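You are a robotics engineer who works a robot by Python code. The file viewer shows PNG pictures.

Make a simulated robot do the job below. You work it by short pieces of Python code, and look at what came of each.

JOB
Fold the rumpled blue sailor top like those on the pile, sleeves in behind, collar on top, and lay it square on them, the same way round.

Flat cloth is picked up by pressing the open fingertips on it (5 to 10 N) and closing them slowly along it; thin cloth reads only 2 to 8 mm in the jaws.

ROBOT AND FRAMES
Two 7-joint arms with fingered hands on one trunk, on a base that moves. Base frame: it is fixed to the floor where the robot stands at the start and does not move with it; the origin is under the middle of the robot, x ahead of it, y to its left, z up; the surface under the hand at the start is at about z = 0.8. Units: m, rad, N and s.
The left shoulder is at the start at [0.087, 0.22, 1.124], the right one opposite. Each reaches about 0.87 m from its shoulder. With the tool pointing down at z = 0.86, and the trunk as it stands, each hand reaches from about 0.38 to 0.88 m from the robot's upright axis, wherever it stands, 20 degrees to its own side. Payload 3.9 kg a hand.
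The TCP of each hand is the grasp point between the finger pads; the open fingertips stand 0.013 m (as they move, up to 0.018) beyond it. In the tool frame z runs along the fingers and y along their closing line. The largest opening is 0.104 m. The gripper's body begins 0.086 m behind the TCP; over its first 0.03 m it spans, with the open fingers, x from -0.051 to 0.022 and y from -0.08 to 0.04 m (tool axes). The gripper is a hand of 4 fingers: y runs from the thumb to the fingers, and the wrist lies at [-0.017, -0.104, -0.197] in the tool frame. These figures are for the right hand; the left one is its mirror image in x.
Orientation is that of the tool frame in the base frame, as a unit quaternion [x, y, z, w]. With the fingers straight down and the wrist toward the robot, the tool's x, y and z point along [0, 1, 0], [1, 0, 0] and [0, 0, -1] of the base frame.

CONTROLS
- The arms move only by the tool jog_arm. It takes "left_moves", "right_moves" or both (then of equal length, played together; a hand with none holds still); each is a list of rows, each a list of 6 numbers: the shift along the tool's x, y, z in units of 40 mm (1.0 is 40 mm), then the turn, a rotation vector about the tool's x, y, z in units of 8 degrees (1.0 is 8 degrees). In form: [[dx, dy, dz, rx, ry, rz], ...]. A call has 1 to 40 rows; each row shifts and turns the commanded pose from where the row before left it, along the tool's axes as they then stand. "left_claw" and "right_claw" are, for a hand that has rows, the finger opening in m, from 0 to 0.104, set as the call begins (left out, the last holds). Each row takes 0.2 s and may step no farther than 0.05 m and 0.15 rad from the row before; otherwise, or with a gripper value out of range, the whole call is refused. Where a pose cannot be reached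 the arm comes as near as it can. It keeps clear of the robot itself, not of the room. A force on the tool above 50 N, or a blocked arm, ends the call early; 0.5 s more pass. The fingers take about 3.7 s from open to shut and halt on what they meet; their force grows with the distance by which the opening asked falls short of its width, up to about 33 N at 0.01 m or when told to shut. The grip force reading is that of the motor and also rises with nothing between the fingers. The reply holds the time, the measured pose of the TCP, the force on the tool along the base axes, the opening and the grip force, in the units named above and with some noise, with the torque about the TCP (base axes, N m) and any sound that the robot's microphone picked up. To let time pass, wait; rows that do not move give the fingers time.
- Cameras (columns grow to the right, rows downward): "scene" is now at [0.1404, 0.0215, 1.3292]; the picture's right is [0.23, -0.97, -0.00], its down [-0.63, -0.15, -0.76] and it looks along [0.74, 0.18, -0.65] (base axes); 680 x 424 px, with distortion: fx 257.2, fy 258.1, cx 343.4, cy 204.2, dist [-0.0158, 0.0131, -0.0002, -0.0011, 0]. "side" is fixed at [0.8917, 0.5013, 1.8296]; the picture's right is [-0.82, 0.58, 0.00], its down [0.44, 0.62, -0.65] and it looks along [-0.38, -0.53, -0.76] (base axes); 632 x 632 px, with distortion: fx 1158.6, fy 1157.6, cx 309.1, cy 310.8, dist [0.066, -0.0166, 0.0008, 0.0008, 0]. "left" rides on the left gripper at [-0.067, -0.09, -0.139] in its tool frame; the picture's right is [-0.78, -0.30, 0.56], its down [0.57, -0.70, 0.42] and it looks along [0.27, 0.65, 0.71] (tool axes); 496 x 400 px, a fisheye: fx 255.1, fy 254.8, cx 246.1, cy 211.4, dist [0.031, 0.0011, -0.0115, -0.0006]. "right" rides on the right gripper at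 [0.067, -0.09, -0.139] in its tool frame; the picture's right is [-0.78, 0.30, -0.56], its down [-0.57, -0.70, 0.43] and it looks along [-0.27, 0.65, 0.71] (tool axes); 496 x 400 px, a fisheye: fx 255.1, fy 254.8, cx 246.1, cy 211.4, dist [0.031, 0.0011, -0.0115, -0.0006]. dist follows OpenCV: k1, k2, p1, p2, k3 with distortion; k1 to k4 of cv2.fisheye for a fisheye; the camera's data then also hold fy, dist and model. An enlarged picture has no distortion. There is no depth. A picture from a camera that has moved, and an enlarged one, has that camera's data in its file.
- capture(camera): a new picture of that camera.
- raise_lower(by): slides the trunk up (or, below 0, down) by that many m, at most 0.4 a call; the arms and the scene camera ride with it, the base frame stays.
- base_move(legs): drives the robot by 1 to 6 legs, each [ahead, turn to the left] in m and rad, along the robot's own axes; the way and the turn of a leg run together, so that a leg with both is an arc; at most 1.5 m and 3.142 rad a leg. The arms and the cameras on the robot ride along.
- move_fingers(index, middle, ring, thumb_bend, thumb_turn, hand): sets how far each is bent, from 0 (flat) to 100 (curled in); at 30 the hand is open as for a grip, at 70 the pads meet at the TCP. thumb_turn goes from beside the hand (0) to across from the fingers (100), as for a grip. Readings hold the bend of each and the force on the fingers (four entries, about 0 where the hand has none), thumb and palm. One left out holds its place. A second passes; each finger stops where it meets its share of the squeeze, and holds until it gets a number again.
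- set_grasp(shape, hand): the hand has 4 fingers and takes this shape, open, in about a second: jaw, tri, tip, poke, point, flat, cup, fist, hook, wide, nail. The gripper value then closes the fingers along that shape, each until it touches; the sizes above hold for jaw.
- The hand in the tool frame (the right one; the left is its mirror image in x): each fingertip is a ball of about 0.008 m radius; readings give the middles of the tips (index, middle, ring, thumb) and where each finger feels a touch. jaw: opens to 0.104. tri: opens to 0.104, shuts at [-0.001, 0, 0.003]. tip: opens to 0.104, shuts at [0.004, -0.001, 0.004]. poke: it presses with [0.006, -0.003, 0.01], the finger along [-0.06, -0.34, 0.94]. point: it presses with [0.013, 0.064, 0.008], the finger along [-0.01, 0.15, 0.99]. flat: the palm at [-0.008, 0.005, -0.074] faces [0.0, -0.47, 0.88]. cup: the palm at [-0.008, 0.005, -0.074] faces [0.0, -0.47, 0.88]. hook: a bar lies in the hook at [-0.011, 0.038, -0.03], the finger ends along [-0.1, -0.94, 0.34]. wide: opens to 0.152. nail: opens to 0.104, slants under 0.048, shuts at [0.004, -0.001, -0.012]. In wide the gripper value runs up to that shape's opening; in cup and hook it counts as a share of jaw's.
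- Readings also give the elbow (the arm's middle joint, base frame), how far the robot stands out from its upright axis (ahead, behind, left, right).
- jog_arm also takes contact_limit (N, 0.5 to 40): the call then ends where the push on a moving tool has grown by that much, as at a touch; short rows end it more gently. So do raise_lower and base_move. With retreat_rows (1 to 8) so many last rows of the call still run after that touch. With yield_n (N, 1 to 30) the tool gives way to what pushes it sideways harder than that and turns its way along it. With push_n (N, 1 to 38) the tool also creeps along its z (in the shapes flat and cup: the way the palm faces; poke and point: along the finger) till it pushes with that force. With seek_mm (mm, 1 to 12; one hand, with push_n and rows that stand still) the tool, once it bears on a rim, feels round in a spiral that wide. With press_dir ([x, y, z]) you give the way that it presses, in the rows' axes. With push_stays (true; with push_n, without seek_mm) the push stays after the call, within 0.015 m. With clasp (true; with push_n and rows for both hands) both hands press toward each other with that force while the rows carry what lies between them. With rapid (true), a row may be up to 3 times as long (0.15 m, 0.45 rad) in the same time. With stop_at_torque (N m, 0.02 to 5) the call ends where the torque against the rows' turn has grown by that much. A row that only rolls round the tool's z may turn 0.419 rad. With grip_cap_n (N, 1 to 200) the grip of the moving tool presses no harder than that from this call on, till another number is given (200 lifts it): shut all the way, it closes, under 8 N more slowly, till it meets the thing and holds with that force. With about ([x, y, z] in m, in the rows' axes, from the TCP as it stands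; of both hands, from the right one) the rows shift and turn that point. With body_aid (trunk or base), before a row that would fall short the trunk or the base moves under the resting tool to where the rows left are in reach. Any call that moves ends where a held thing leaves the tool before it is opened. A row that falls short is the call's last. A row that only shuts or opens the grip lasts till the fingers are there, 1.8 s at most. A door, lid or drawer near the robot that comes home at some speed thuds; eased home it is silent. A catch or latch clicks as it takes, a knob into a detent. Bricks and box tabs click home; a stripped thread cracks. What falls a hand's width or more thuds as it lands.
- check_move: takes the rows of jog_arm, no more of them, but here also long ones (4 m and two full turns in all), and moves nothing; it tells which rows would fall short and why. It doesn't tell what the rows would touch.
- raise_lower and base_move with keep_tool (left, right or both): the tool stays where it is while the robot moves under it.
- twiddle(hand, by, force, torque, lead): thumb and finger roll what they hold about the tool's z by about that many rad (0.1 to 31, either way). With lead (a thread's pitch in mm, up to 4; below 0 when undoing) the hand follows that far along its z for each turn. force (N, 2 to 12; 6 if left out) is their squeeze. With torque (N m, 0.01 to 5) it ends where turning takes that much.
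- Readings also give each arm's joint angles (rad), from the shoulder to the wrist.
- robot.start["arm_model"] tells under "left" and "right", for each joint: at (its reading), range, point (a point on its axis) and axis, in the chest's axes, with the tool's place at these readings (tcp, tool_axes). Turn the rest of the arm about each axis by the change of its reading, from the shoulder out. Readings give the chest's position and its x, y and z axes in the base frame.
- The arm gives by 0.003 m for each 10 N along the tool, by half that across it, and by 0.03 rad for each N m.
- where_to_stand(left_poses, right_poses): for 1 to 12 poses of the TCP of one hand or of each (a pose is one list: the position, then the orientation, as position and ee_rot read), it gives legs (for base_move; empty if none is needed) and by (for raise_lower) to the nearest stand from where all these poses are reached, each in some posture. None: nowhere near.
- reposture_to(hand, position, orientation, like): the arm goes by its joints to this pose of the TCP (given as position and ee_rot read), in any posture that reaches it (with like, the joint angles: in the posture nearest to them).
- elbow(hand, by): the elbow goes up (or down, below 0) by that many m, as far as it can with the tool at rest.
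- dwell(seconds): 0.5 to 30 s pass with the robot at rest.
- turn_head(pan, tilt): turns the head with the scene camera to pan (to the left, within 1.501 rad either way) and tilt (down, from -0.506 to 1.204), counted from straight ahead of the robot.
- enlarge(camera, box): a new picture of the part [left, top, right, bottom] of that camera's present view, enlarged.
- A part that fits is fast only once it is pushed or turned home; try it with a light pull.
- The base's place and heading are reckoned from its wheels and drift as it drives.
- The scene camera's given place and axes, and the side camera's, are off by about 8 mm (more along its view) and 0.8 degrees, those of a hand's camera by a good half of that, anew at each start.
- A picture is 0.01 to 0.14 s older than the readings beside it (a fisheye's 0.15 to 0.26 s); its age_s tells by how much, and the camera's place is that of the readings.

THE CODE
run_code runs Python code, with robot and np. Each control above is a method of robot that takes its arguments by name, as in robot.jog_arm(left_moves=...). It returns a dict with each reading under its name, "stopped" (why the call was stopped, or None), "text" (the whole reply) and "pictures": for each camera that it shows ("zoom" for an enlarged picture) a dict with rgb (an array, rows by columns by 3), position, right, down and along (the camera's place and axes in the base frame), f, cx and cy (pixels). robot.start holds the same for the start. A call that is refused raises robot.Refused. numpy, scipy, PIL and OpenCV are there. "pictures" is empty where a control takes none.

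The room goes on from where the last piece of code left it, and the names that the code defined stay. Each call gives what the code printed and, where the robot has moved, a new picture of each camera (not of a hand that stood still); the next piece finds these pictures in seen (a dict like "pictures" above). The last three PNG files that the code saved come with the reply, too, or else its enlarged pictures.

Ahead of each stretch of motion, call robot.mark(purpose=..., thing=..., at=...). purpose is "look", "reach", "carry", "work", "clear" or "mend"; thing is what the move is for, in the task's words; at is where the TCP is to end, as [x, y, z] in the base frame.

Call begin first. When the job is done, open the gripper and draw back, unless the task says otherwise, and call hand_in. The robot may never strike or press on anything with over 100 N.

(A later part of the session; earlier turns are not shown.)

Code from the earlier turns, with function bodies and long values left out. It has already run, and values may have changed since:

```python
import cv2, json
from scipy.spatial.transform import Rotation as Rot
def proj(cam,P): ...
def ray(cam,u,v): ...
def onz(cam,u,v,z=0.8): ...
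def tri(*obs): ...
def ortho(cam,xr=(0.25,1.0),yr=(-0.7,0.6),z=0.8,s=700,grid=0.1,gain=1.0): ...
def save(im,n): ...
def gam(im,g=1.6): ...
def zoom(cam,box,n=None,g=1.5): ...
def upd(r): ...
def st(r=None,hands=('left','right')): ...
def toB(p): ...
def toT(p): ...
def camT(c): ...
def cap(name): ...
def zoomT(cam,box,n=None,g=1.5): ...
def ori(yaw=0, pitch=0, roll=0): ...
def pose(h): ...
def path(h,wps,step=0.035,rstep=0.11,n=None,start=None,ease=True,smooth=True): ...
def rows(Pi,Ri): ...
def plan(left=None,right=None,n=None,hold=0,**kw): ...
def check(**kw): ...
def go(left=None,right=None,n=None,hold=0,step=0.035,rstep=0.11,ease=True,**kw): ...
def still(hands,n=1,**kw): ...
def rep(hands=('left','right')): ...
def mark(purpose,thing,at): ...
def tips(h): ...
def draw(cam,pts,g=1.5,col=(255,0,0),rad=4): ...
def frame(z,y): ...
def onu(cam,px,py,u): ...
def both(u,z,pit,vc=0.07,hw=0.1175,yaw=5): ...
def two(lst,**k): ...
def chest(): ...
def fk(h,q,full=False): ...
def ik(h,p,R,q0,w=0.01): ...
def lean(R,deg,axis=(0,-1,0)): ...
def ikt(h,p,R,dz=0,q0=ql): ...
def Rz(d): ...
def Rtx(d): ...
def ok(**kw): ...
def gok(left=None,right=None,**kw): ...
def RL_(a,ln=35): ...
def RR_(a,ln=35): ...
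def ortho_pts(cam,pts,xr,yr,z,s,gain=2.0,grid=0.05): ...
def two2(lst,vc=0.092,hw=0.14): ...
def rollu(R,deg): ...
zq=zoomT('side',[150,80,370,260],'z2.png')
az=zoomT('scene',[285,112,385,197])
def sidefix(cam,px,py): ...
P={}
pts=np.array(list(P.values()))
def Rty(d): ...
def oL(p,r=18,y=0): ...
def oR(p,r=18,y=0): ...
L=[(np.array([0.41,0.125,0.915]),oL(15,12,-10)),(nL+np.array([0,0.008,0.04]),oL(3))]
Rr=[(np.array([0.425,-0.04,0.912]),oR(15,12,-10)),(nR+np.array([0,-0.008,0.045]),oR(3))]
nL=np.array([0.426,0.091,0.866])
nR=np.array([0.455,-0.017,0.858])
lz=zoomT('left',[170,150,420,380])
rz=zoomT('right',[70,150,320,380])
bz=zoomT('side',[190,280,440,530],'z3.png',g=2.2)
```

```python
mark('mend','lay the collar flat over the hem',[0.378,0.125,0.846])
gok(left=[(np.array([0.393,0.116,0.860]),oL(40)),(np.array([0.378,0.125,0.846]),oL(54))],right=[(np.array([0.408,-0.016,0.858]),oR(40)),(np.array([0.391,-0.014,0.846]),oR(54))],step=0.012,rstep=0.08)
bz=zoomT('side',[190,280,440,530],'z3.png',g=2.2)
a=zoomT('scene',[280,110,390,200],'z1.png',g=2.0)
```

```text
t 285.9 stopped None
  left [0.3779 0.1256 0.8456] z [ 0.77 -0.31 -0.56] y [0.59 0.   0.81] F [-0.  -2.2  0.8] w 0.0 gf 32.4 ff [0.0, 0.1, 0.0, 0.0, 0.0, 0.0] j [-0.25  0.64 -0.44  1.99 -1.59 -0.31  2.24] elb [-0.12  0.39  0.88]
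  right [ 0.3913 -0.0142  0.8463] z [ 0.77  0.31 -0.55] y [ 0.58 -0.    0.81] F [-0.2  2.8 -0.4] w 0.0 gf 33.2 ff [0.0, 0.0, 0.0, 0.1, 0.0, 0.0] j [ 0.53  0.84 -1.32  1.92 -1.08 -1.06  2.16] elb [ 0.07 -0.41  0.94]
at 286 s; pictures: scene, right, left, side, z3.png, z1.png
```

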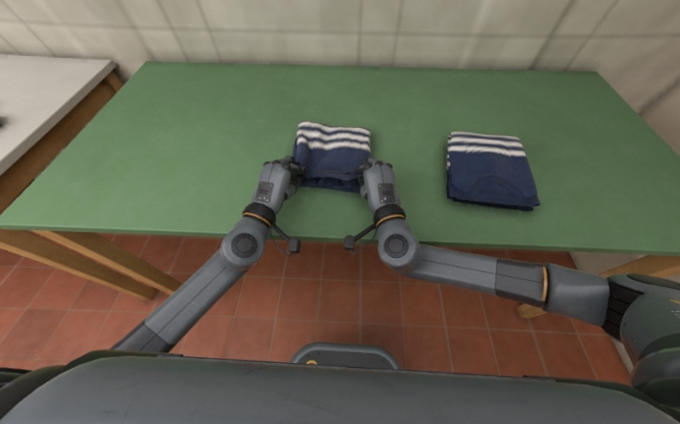

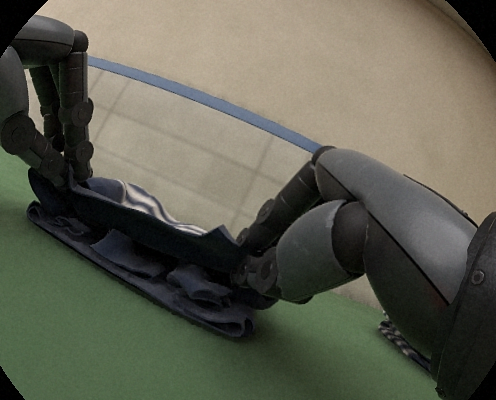

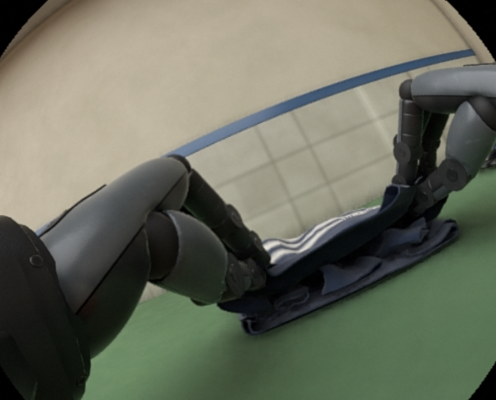

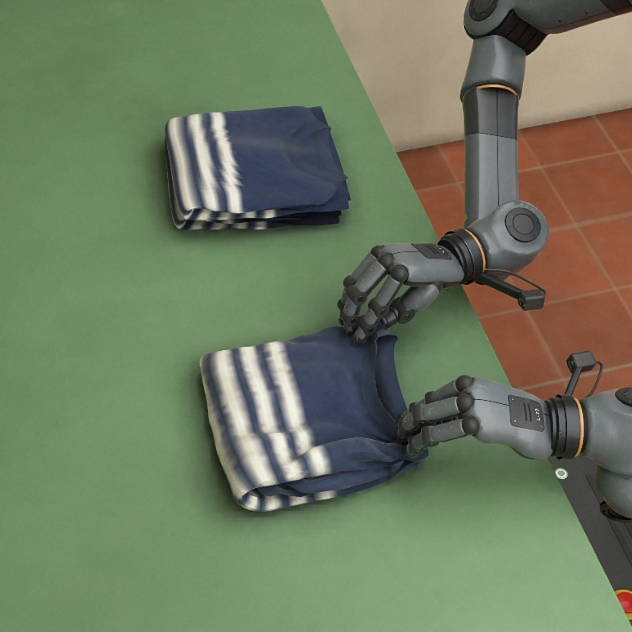

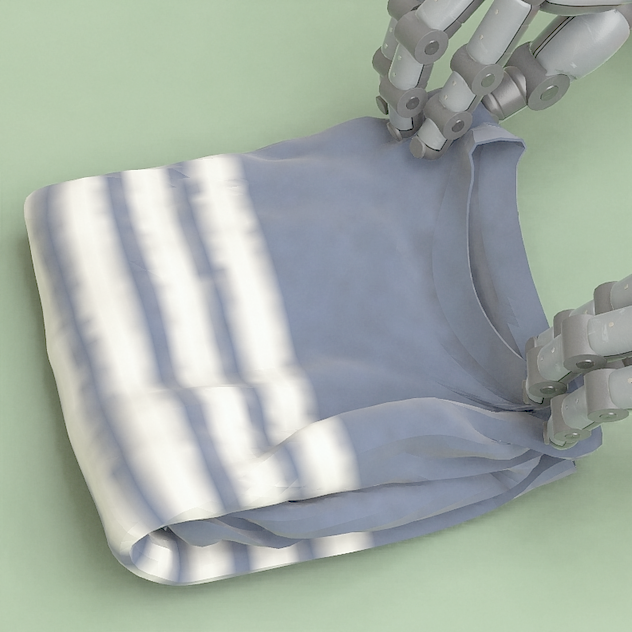

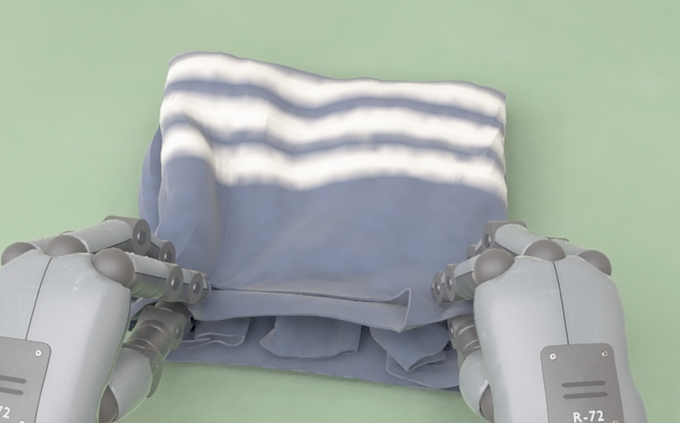

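```python
mark('clear','let go of the collar',[0.32,0.15,0.90])
gok(left=[np.array([0.378,0.123,0.848])],right=[np.array([0.391,-0.013,0.848])],n=1,hold=4,left_claw=0.03,right_claw=0.03)
L=[np.array([0.345,0.132,0.855]),(np.array([0.335,0.15,0.90]),oL(25,10,-10))];Rr=[np.array([0.35,-0.024,0.855]),(np.array([0.335,-0.045,0.90]),oR(25,10,-10))]
gok(left=L,right=Rr,step=0.02,rstep=0.1)
bz=zoomT('side',[190,280,440,530],'z3.png',g=2.2)
a=zoomT('scene',[280,110,390,200],'z1.png',g=2.0)
lc=cap('left');rc=cap('right')
save(np.hstack([ortho(c_,xr=(0.3,0.66),yr=(-0.09,0.2),z=0.825,s=1300,gain=2,grid=0.05) for c_ in (lc,a,rc)]),'o1.png')
```

```text
t 287.7 stopped None
  left [0.3777 0.1226 0.8482] z [ 0.77 -0.31 -0.56] y [0.59 0.   0.81] F [-0.   0.1  0.4] w 0.0322 gf 0.1 ff [0.1, 0.1, 0.0, 0.0, 0.1, 0.0] j [-0.25  0.63 -0.44  2.   -1.57 -0.31  2.2 ] elb [-0.12  0.38  0.88]
  right [ 0.3911 -0.0136  0.8477] z [ 0.77  0.31 -0.55] y [ 0.58 -0.    0.81] F [-0.4  0.9 -0.4] w 0.032 gf 0.0 ff [0.0, 0.0, 0.0, 0.0, 0.0, 0.0] j [ 0.53  0.84 -1.32  1.92 -1.08 -1.06  2.15] elb [ 0.07 -0.41  0.94]
t 291.4 stopped None
  left [0.3352 0.1508 0.9004] z [ 0.39 -0.24 -0.89] y [ 0.89 -0.16  0.43] F [-0.4  0.1 -0.1] w 0.0325 gf 0.0 ff [0.0, 0.0, 0.1, 0.1, 0.0, 0.1] j [ 0.92  1.71 -1.55  2.51 -0.34 -0.69  2.04] elb [0.   0.5  1.16]
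  right [ 0.3346 -0.0445  0.9001] z [ 0.37  0.24 -0.9 ] y [0.89 0.16 0.42] F [-0.6  0.6 -0.1] w 0.032 gf 0.1 ff [0.0, 0.0, 0.0, 0.1, 0.0, 0.0] j [ 0.7   1.16 -1.24  2.48 -0.11 -1.12  1.64] elb [ 0.08 -0.46  1.03]
at 291 s; pictures: scene, right, left, side, z3.png, z1.png, o1.png
```

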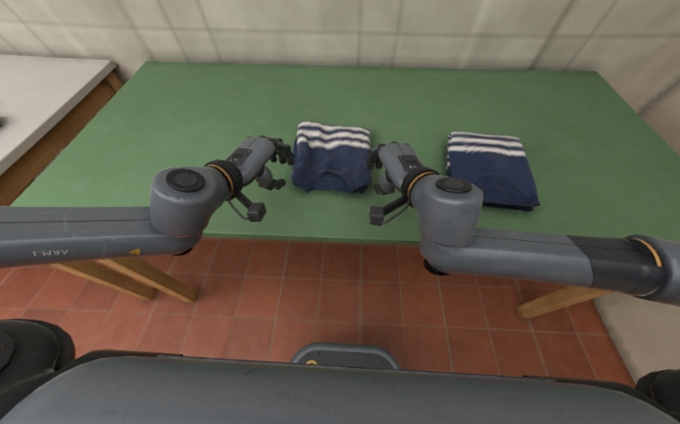

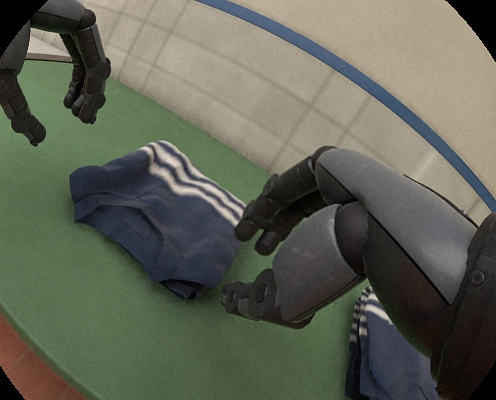

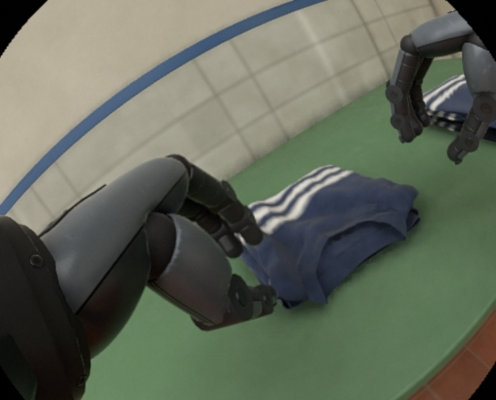

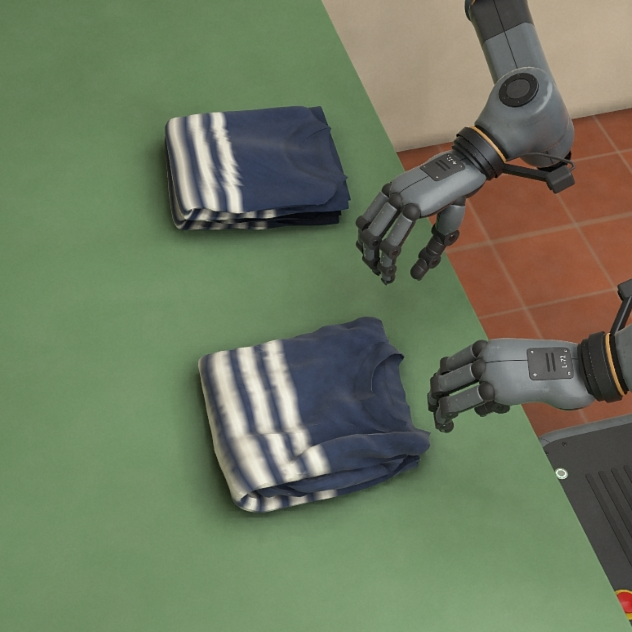

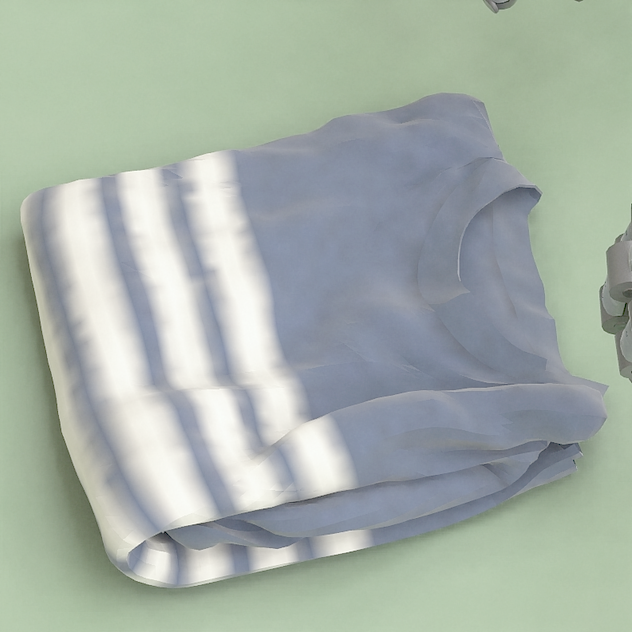

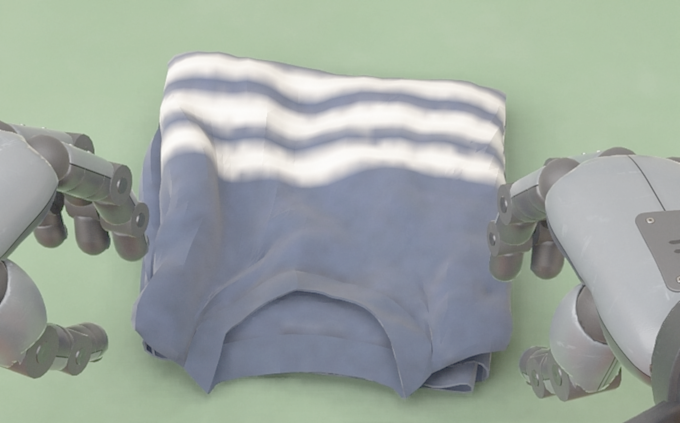

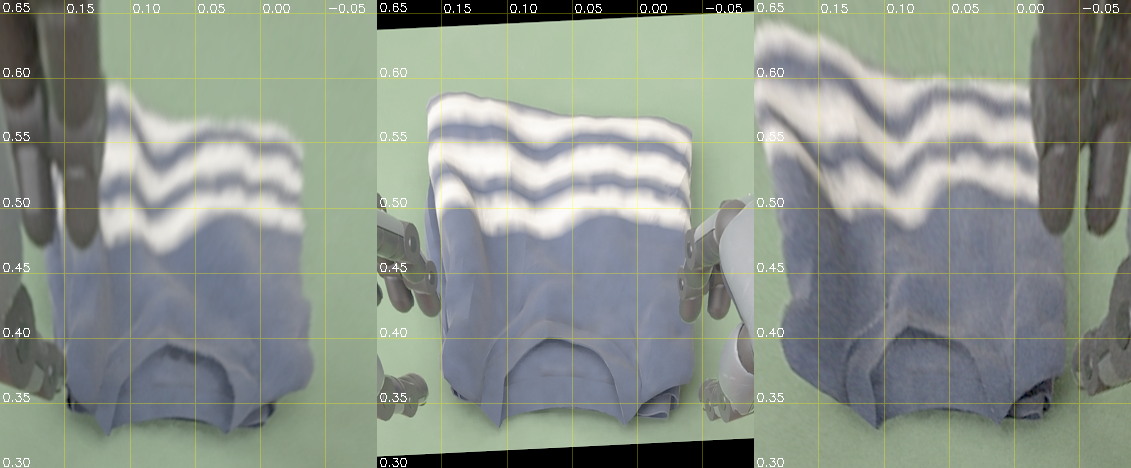

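```python
pL=np.array([0.373,0.127,0.817]);pR=np.array([0.370,-0.010,0.822])
L=[(np.array([0.368,0.135,0.885]),ori(-19,8)),(pL+[0,0,0.035],ori(-19,5))];Rr=[(np.array([0.365,-0.02,0.885]),ori(19,8)),(pR+[0,0,0.03],ori(19,5))]
assert ok(left=L+[pL,(np.array([0.40,0.127,0.92]),ori(-15,5)),(np.array([0.47,0.127,1.10]),oL(12))],right=Rr+[pR,(np.array([0.40,-0.01,0.92]),ori(15,5)),(np.array([0.47,-0.01,1.10]),oR(12))])
mark('reach','near corners of the folded top',pL)
go(left=L,right=Rr,step=0.022,left_claw=0.056,right_claw=0.056)
lz=zoomT('left',[170,150,420,380]);rz=zoomT('right',[70,150,320,380])
def tipsat(h,p):
    q,R=pose(h);return tips(h)-q+p-[0,0,0.01]
save(np.hstack([draw(lz,tipsat('left',pL),g=2.2),draw(rz,tipsat('right',pR),g=2.2)]),'z2.png')
print(tipsat('left',pL).round(3),tipsat('right',pR).round(3))
```

```text
t 293.3 stopped None
  left [0.3731 0.1263 0.8514] z [ 0.08 -0.03 -1.  ] y [ 0.94 -0.33  0.08] F [-0.3  0.2  0. ] w 0.0541 gf 0.0 ff [0.1, 0.0, 0.0, 0.0, 0.0, 0.0] j [ 1.26  1.4  -1.66  2.34  0.49 -0.81  1.4 ] elb [0.1  0.47 1.15]
  right [ 0.3701 -0.0097  0.8523] z [ 0.09  0.03 -1.  ] y [0.94 0.32 0.09] F [-0.2  0.5 -0.1] w 0.0549 gf 0.1 ff [0.1, 0.0, 0.0, 0.0, 0.1, 0.1] j [ 1.    0.93 -1.3   2.22  0.47 -1.22  1.32] elb [ 0.16 -0.4   1.04]
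[[0.403 0.106 0.806]
 [0.411 0.126 0.806]
 [0.418 0.146 0.81 ]
 [0.339 0.139 0.803]] [[ 0.399  0.011  0.811]
 [ 0.407 -0.009  0.811]
 [ 0.414 -0.029  0.815]
 [ 0.335 -0.022  0.806]]
at 293 s; pictures: scene, right, left, side, z2.png
```

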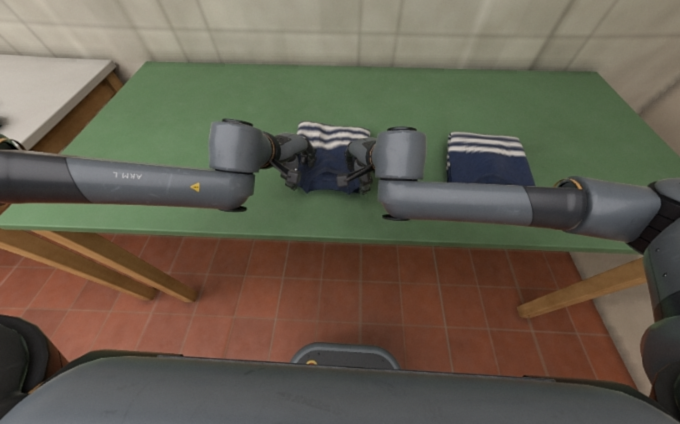

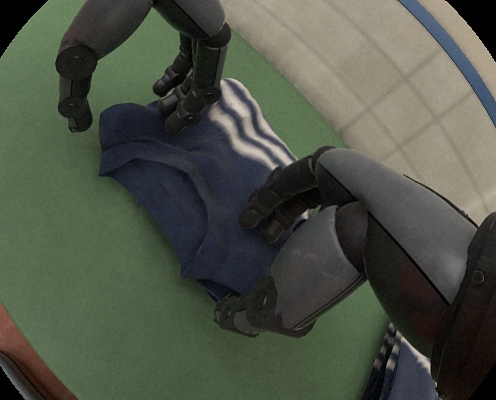

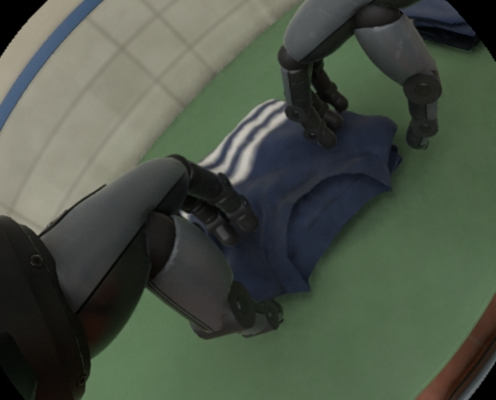

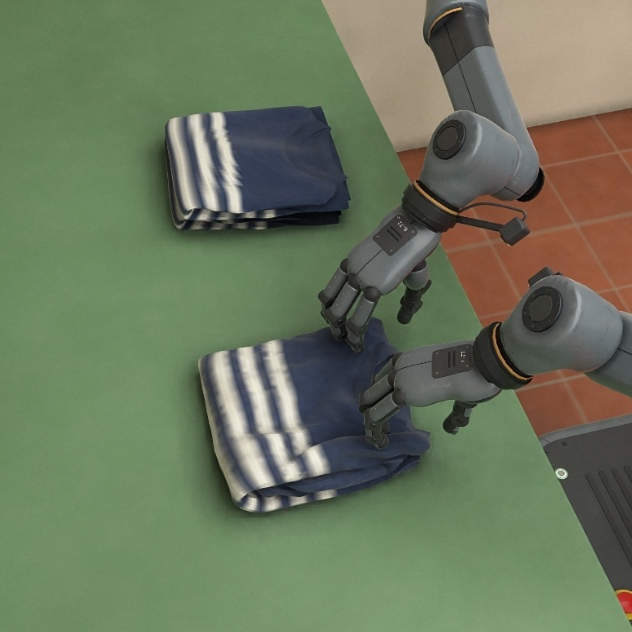

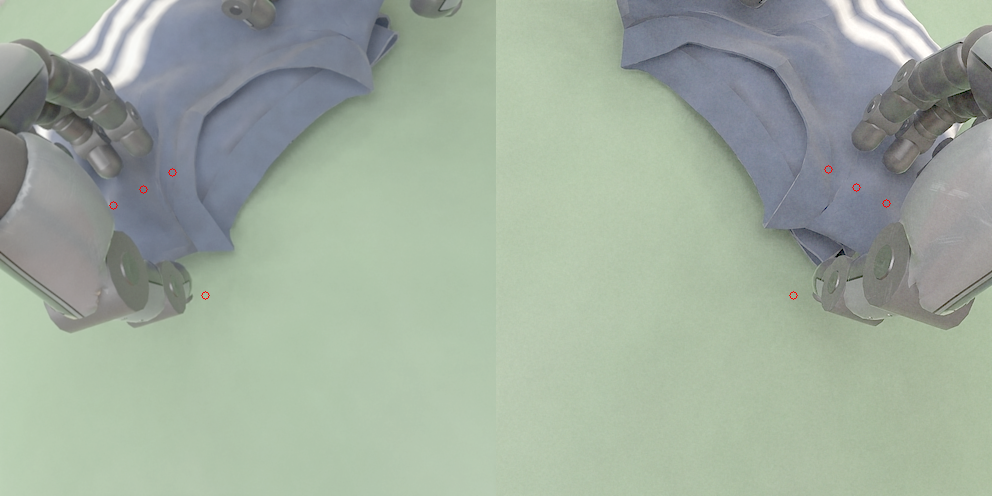

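```python
mark('reach','near corners of the folded top',pL)
gok(left=[pL+[0.001,0,0.003]],right=[pR+[0.001,0,0.002]],step=0.015)
still(['left','right'],5,push_n=7)
still(['left','right'],17,push_n=7,left_claw=0.0,right_claw=0.0)
mark('carry','folded top to the pile',[0.345,-0.255,0.88])
gok(left=[(np.array([0.378,0.127,0.85]),ori(-19,8)),(np.array([0.388,0.127,0.885]),ori(-17,12))],right=[(np.array([0.375,-0.01,0.852]),ori(19,8)),(np.array([0.385,-0.01,0.887]),ori(17,12))],step=0.018)
a=zoomT('scene',[280,100,390,200],'z1.png',g=2.0)
lz=zoomT('left',[170,90,470,390]);rz=zoomT('right',[20,90,320,390])
save(np.hstack([gam(lz['rgb'],2.2),gam(rz['rgb'],2.2)]),'z2.png')
bz=zoomT('side',[190,280,440,530],'z3.png',g=2.2)
```

```text
t 294.3 stopped None
  left [0.3737 0.1268 0.8205] z [ 0.08 -0.03 -1.  ] y [ 0.94 -0.33  0.09] F [-0.3  0.1  0.7] w 0.0541 gf 0.2 ff [0.0, 0.1, 0.1, 0.0, 0.1, 0.0] j [ 1.18  1.35 -1.66  2.29  0.38 -0.8   1.44] elb [0.1  0.47 1.13]
  right [ 0.3717 -0.0104  0.8251] z [ 0.09  0.03 -1.  ] y [0.94 0.32 0.09] F [-0.1  0.4  1.6] w 0.0549 gf 0.0 ff [0.0, 0.1, 0.0, 0.1, 0.1, 0.0] j [ 0.95  0.91 -1.33  2.18  0.39 -1.18  1.33] elb [ 0.15 -0.4   1.03]
t 295.9 stopped None
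  left [0.3746 0.1265 0.8145] z [ 0.09 -0.03 -1.  ] y [ 0.94 -0.33  0.09] F [-0.8 -0.1  5.5] w 0.0543 gf 0.1 ff [0.0, 0.0, 0.0, 0.0, 0.0, 0.1] j [ 1.16  1.34 -1.66  2.27  0.35 -0.79  1.46] elb [0.1  0.46 1.13]
  right [ 0.3714 -0.0101  0.8215] z [ 0.1   0.03 -0.99] y [0.94 0.32 0.1 ] F [-0.5 -0.1  6. ] w 0.0551 gf 0.0 ff [0.0, 0.0, 0.1, 0.1, 0.0, 0.0] j [ 0.94  0.9  -1.34  2.17  0.37 -1.17  1.33] elb [ 0.15 -0.4   1.03]
t 302.5 stopped None
  left [0.3748 0.1251 0.8166] z [ 0.09 -0.03 -1.  ] y [ 0.94 -0.33  0.1 ] F [ 2.4 -3.4  7.1] w 0.001 gf 32.5 ff [0.0, 0.0, 0.0, 0.0, 0.0, 0.0] j [ 1.16  1.34 -1.66  2.27  0.35 -0.79  1.46] elb [0.1  0.46 1.13]
  right [ 0.3721 -0.0084  0.8233] z [ 0.09  0.04 -0.99] y [0.94 0.33 0.1 ] F [1.2 4.3 7.5] w 0.0005 gf 33.1 ff [0.0, 0.0, 0.0, 0.0, 0.0, 0.1] j [ 0.94  0.9  -1.33  2.17  0.38 -1.17  1.33] elb [ 0.15 -0.4   1.03]
t 304.2 stopped None
  left [0.3884 0.1282 0.8807] z [ 0.19 -0.05 -0.98] y [ 0.94 -0.29  0.2 ] F [-0.1 -2.1 -0.7] w 0.0008 gf 33.0 ff [0.1, 0.1, 0.1, 0.0, 0.1, 0.0] j [ 1.2   1.44 -1.57  2.36  0.37 -0.83  1.48] elb [0.09 0.47 1.15]
  right [ 0.3861 -0.0107  0.8829] z [ 0.19  0.05 -0.98] y [0.94 0.29 0.2 ] F [-0.4  2.8 -0.4] w 0.0005 gf 33.1 ff [0.1, 0.0, 0.0, 0.0, 0.0, 0.0] j [ 0.98  0.93 -1.25  2.24  0.37 -1.25  1.35] elb [ 0.15 -0.4   1.04]
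at 305 s; pictures: scene, right, left, side, z1.png, z2.png, z3.png
```

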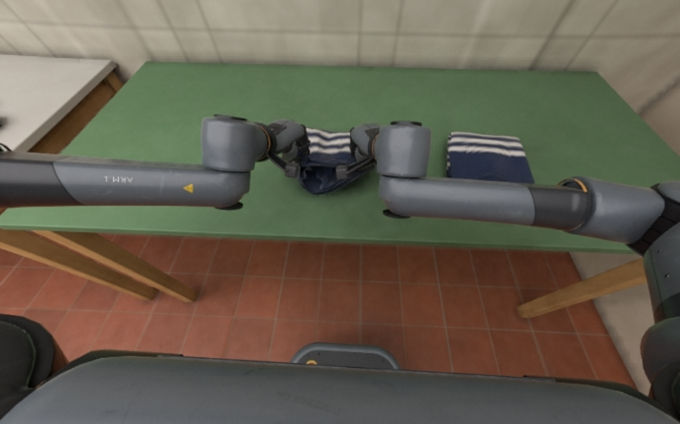

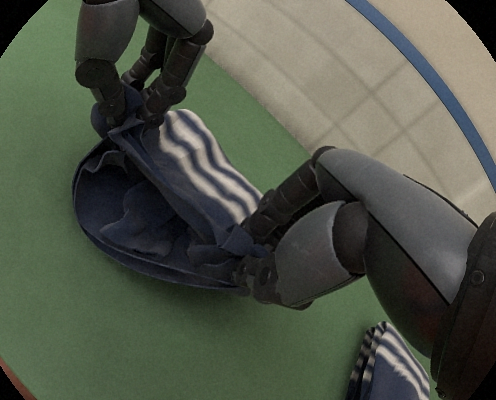

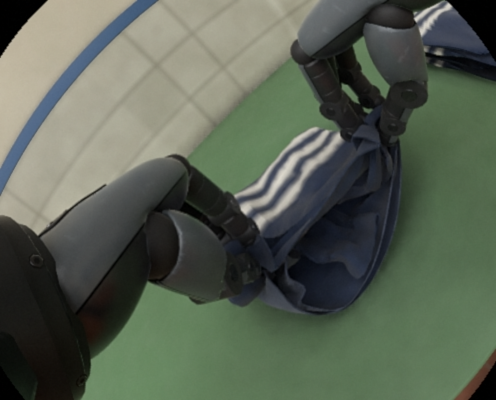

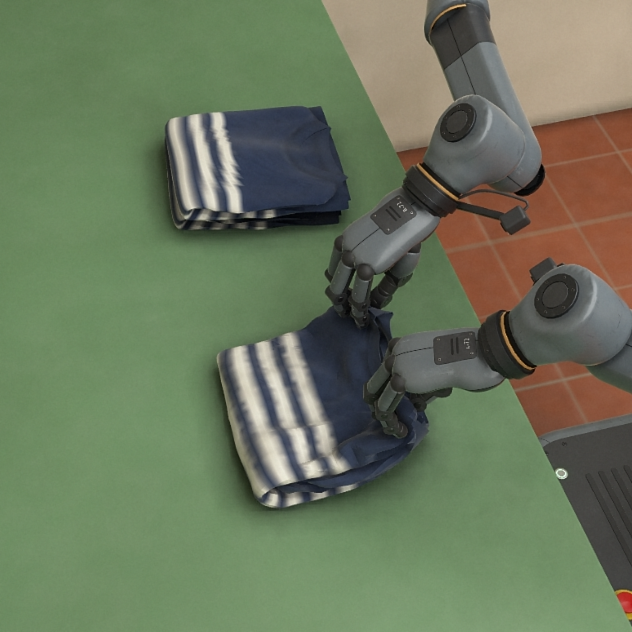

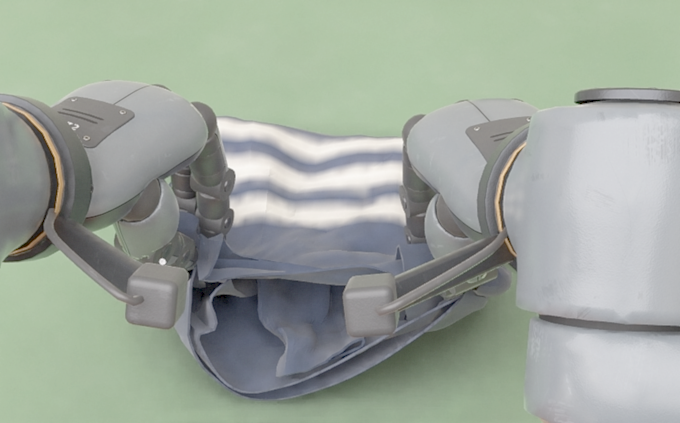

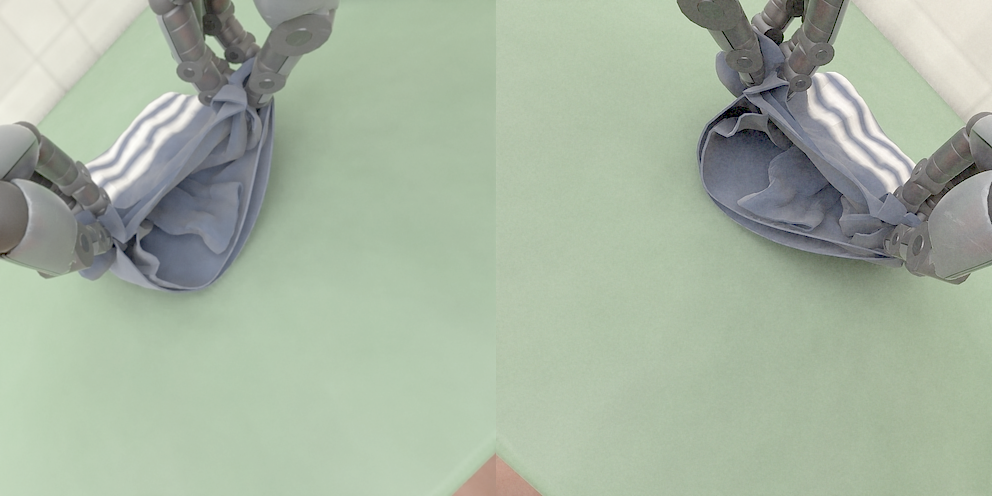

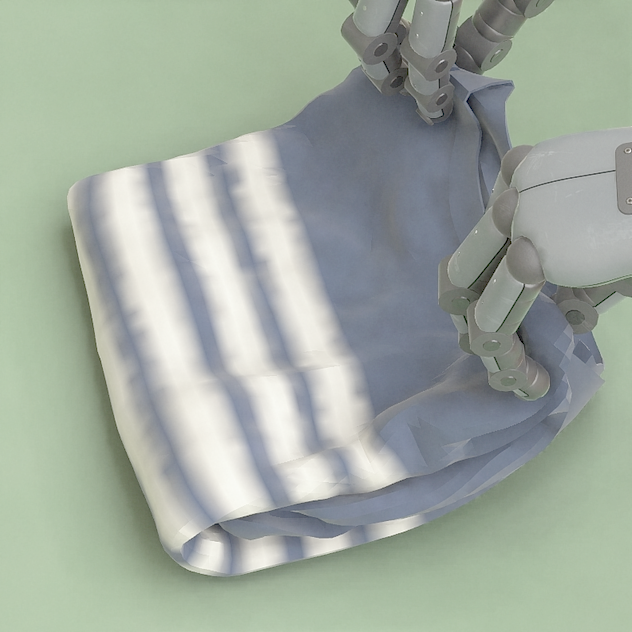

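```python
rep()
rz=zoomT('right',[60,80,190,210],'z1.png',g=2.4)
lz=zoomT('left',[210,215,330,335],'z2.png',g=2.4)
a=zoomT('scene',[292,152,352,198],'z3.png',g=2.4)
```

```text
t 304.2 stopped None
  left [0.3884 0.1282 0.8807] z [ 0.19 -0.05 -0.98] y [ 0.94 -0.29  0.2 ] F [-0.1 -2.1 -0.7] w 0.0008 gf 33.0 ff [0.1, 0.1, 0.1, 0.0, 0.1, 0.0] j [ 1.2   1.44 -1.57  2.36  0.37 -0.83  1.48] elb [0.09 0.47 1.15]
  right [ 0.3861 -0.0107  0.8829] z [ 0.19  0.05 -0.98] y [0.94 0.29 0.2 ] F [-0.4  2.8 -0.4] w 0.0005 gf 33.1 ff [0.1, 0.0, 0.0, 0.0, 0.0, 0.0] j [ 0.98  0.93 -1.25  2.24  0.37 -1.25  1.35] elb [ 0.15 -0.4   1.04]
at 308 s; pictures: z1.png, z2.png, z3.png
```

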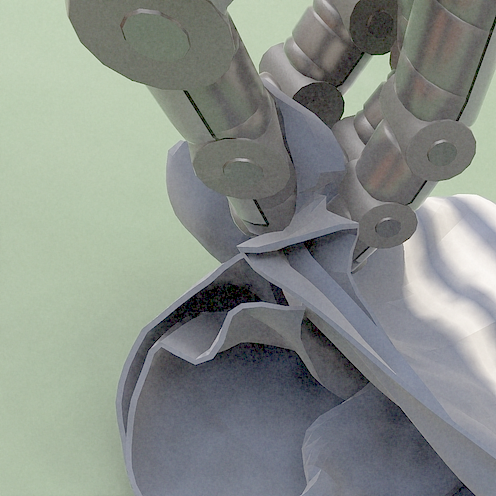

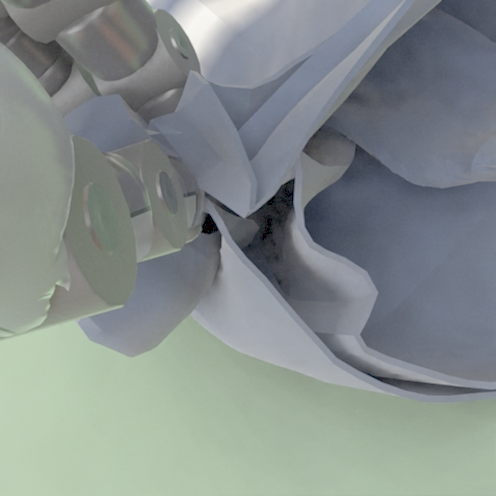

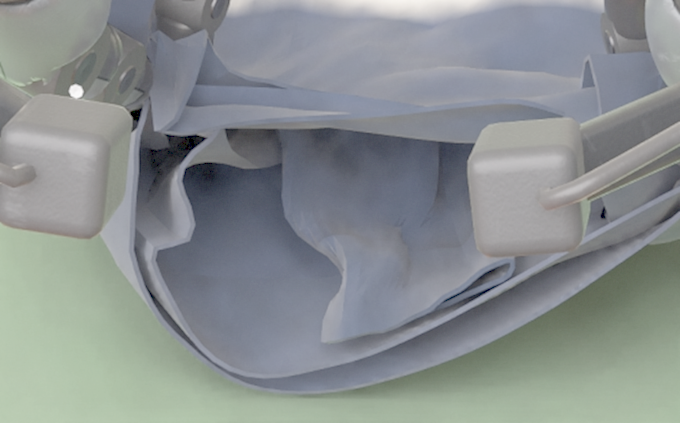

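```python
mark('carry','folded top to the pile',[0.345,-0.255,0.88])
gok(left=[(np.array([0.42,0.126,0.95]),oL(12,8,-10)),(np.array([0.47,0.125,1.02]),oL(14,14,-4))],right=[(np.array([0.418,-0.008,0.952]),oR(12,8,-10)),(np.array([0.468,-0.007,1.022]),oR(14,14,-4))],step=0.022)
a=zoomT('scene',[260,30,410,190],'z1.png',g=2.0)
bz=zoomT('side',[170,200,450,530],'z3.png',g=2.2)
```

```text
t 309.7 stopped None
  left [0.4704 0.1249 1.0196] z [ 0.21 -0.26 -0.94] y [ 0.97 -0.07  0.24] F [-0.3 -0.6 -0.8] w 0.0008 gf 33.0 ff [0.1, 0.0, 0.0, 0.0, 0.0, 0.0] j [ 1.45  1.44 -1.41  2.2   0.88 -0.81  1.45] elb [0.1  0.46 1.19]
  right [ 0.4678 -0.0078  1.0212] z [ 0.22  0.25 -0.94] y [0.97 0.07 0.24] F [-0.5  1.3 -0.7] w 0.0 gf 32.3 ff [0.0, 0.0, 0.0, 0.0, 0.1, 0.0] j [ 1.16  0.93 -1.    2.08  0.69 -1.24  1.41] elb [ 0.18 -0.39  1.09]
at 310 s; pictures: scene, right, left, side, z1.png, z3.png
```

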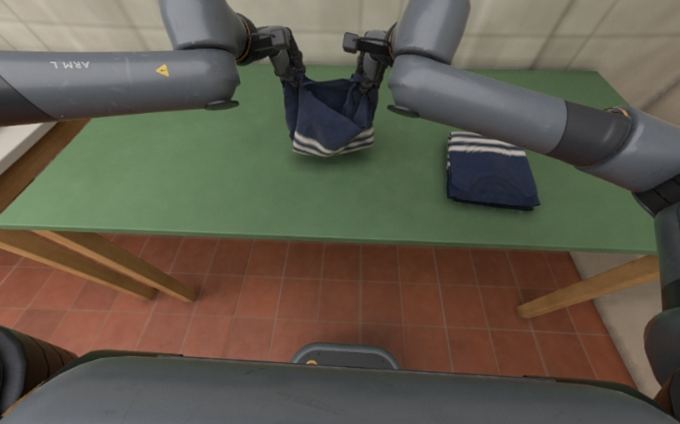

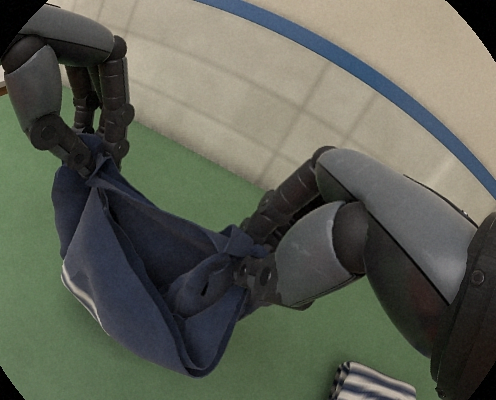

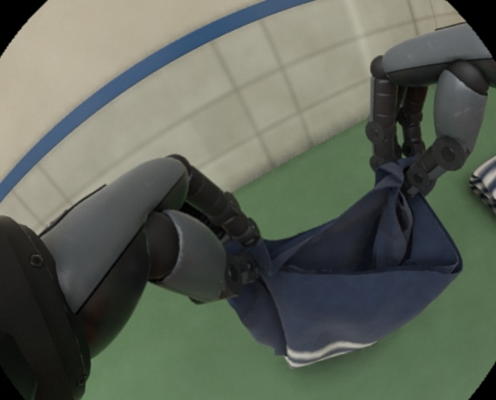

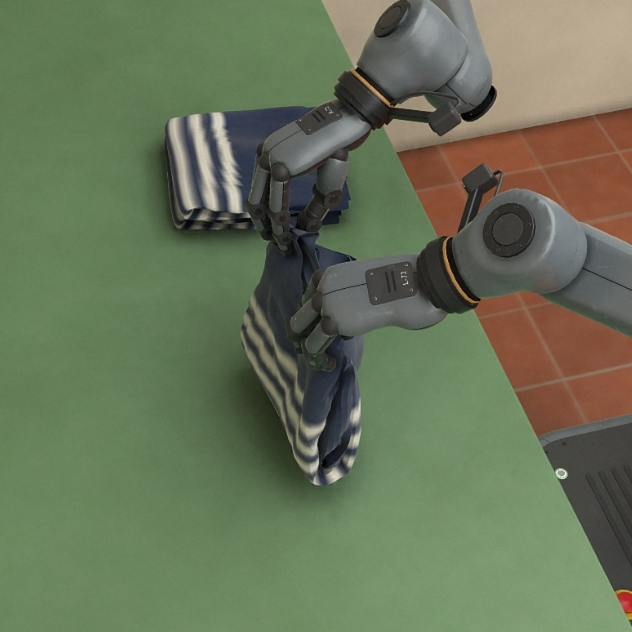

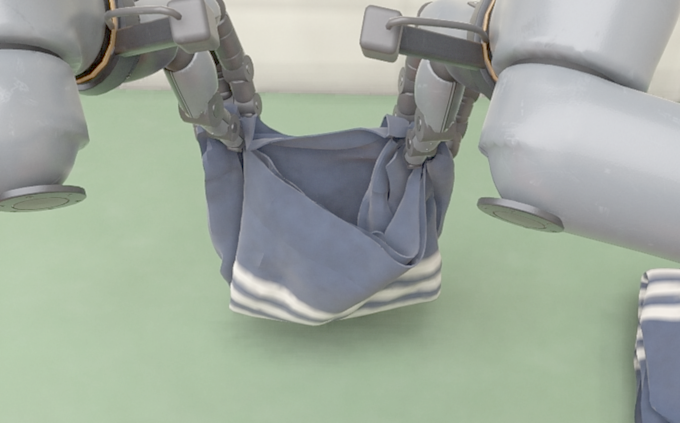

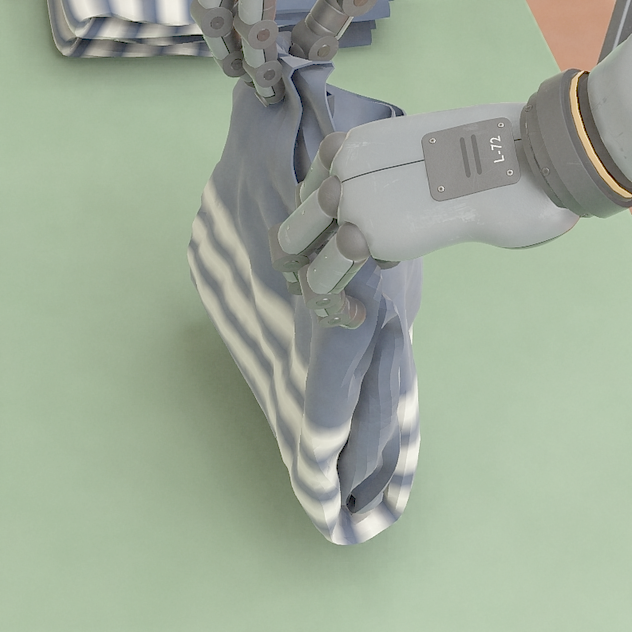

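```python
mark('carry','folded top to the pile',[0.345,-0.255,0.88])
gok(left=[(np.array([0.47,0.125,1.085]),oL(16,16,0))],right=[(np.array([0.468,-0.007,1.087]),oR(16,16,0))],step=0.025)
r=upd(robot.base_move(legs=[[0,-0.36]]));print(r['robot x, y, heading'],r['stopped']);rep();print(toT(r['chest position']))
a=zoomT('scene',[300,100,480,220],'z1.png',g=1.8)
rc=cap('right');save(gam(cv2.resize(rc['rgb'],None,fx=1.5,fy=1.5)),'z2.png')
```

```text
t 311.6 stopped None
  left [0.4694 0.1256 1.0843] z [ 0.27 -0.28 -0.92] y [ 0.96 -0.    0.28] F [-0.5 -0.5 -0.8] w 0.0008 gf 33.0 ff [0.0, 0.0, 0.0, 0.0, 0.0, 0.1] j [ 1.56  1.48 -1.36  2.21  0.99 -0.88  1.46] elb [0.09 0.46 1.21]
  right [ 0.4683 -0.0071  1.0871] z [ 0.26  0.28 -0.92] y [0.96 0.   0.27] F [-0.6  1.1 -1.1] w 0.0 gf 33.2 ff [0.0, 0.1, 0.0, 0.0, 0.0, 0.0] j [ 1.25  0.92 -0.92  2.07  0.77 -1.34  1.43] elb [ 0.19 -0.38  1.11]
[-0.1332, 0.0551, -0.742] None
t 313.6 stopped None
  left [ 0.473  -0.1071  1.085 ] z [ 0.15 -0.36 -0.92] y [ 0.89 -0.35  0.28] F [-0.3 -0.6 -0.6] w 0.0008 gf 32.9 ff [0.0, 0.0, 0.1, 0.0, 0.0, 0.0] j [ 1.56  1.48 -1.36  2.21  0.99 -0.88  1.46] elb [0.24 0.34 1.21]
  right [ 0.4231 -0.2305  1.0872] z [ 0.34  0.17 -0.92] y [ 0.9  -0.35  0.27] F [-0.3  1.3 -0.8] w 0.0 gf 32.7 ff [0.0, 0.1, 0.1, 0.0, 0.0, 0.1] j [ 1.25  0.92 -0.92  2.07  0.76 -1.34  1.44] elb [ 0.03 -0.47  1.11]
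[-1.43879935e-01  1.55683947e-04  1.11330000e+00]
at 314 s; pictures: scene, right, left, side, z1.png, z2.png
```

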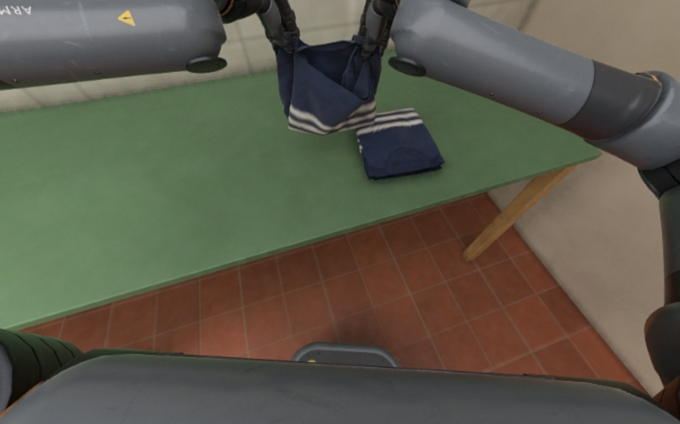

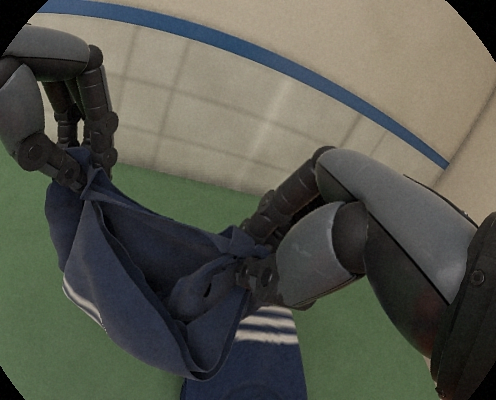

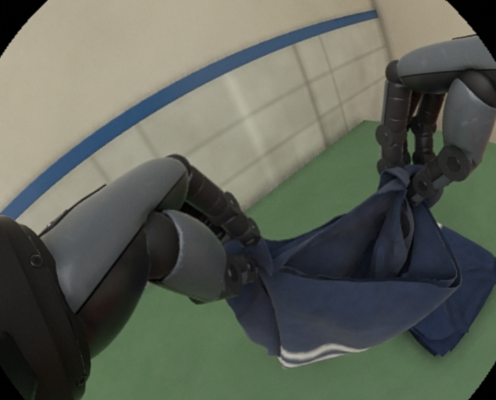

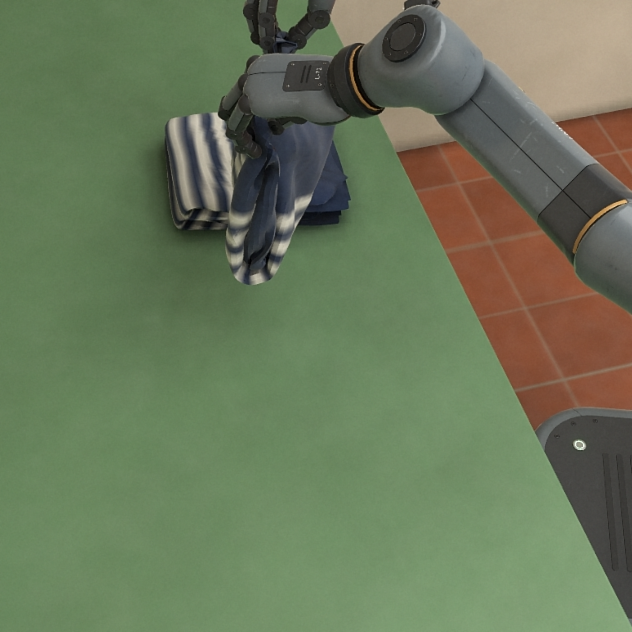

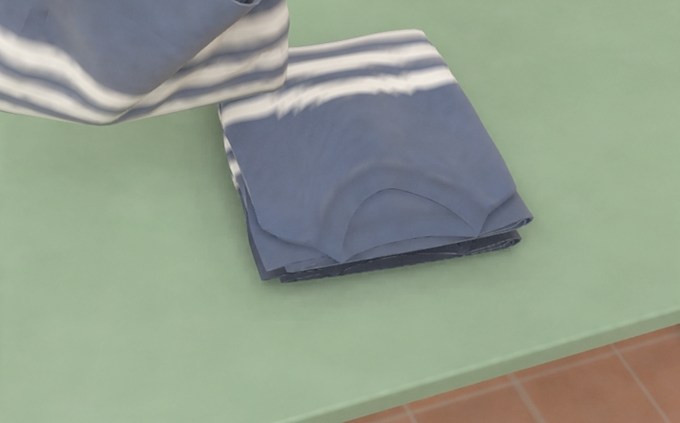

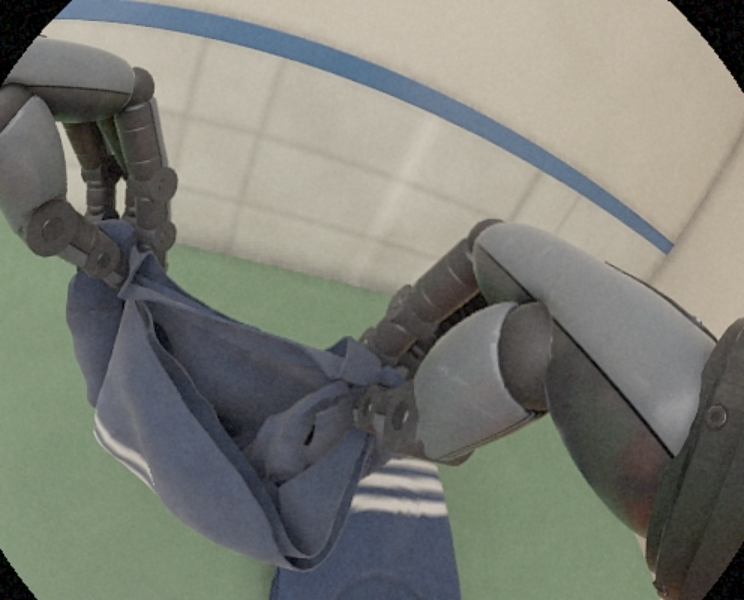

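```python
for n,pa,ps in [('neckL',(341,262),(567,337)),('neckR',(478,237),(519,195)),('neckF',(390,188),(430,260)),('farR',(421,32),(50,178)),('strR',(456,83),(215,150)),('strL',(223,128),(268,438))]:
    p,e=tri((a,*pa),sidefix(zq,*ps));print(n,p.round(3),np.round(e,3),onz(a,*pa,0.835).round(3))
print('bottom corners',onz(a,264,280,0.802).round(3),onz(a,521,241,0.803).round(3))
save(ortho(a,xr=(0.26,0.6),yr=(-0.5,-0.16),z=0.835,s=2000,gain=1.8,grid=0.05),'o1.png')
sc=cap('scene');sd=cap('side')
print('fold left',tri((sc,290,128),sidefix(sd,252,284)))
print(pose('left')[0],pose('right')[0])
o,d=ray(sc,375,119);print([ (o+d*(z-o[2])/d[2]).round(3) for z in (0.885,0.895,0.905)])
```

```text
neckL [ 0.334 -0.289  0.823] [0.005 0.005] [ 0.321 -0.278  0.835]
neckR [ 0.328 -0.395  0.817] [0.005 0.005] [ 0.312 -0.377  0.835]
neckF [ 0.383 -0.349  0.828] [0.004 0.004] [ 0.374 -0.34   0.835]
farR [ 0.541 -0.455  0.827] [0.002 0.002] [ 0.529 -0.445  0.835]
strR [ 0.464 -0.444  0.836] [0.003 0.003] [ 0.462 -0.441  0.835]
strL [ 0.48  -0.253  0.83 ] [0.003 0.003] [ 0.472 -0.248  0.835]
bottom corners [ 0.348 -0.235  0.802] [ 0.321 -0.428  0.803]
fold left (array([ 0.50394008, -0.08226802,  0.88367703]), [0.0032603860902426503, 0.0032603860902427114])
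[ 0.4729957 -0.1071341  1.085    ] [ 0.42305449 -0.23051694  1.0872    ]
[array([ 0.464, -0.291,  0.885]), array([ 0.452, -0.285,  0.895]), array([ 0.44 , -0.279,  0.905])]
at 315 s; pictures: o1.png
```

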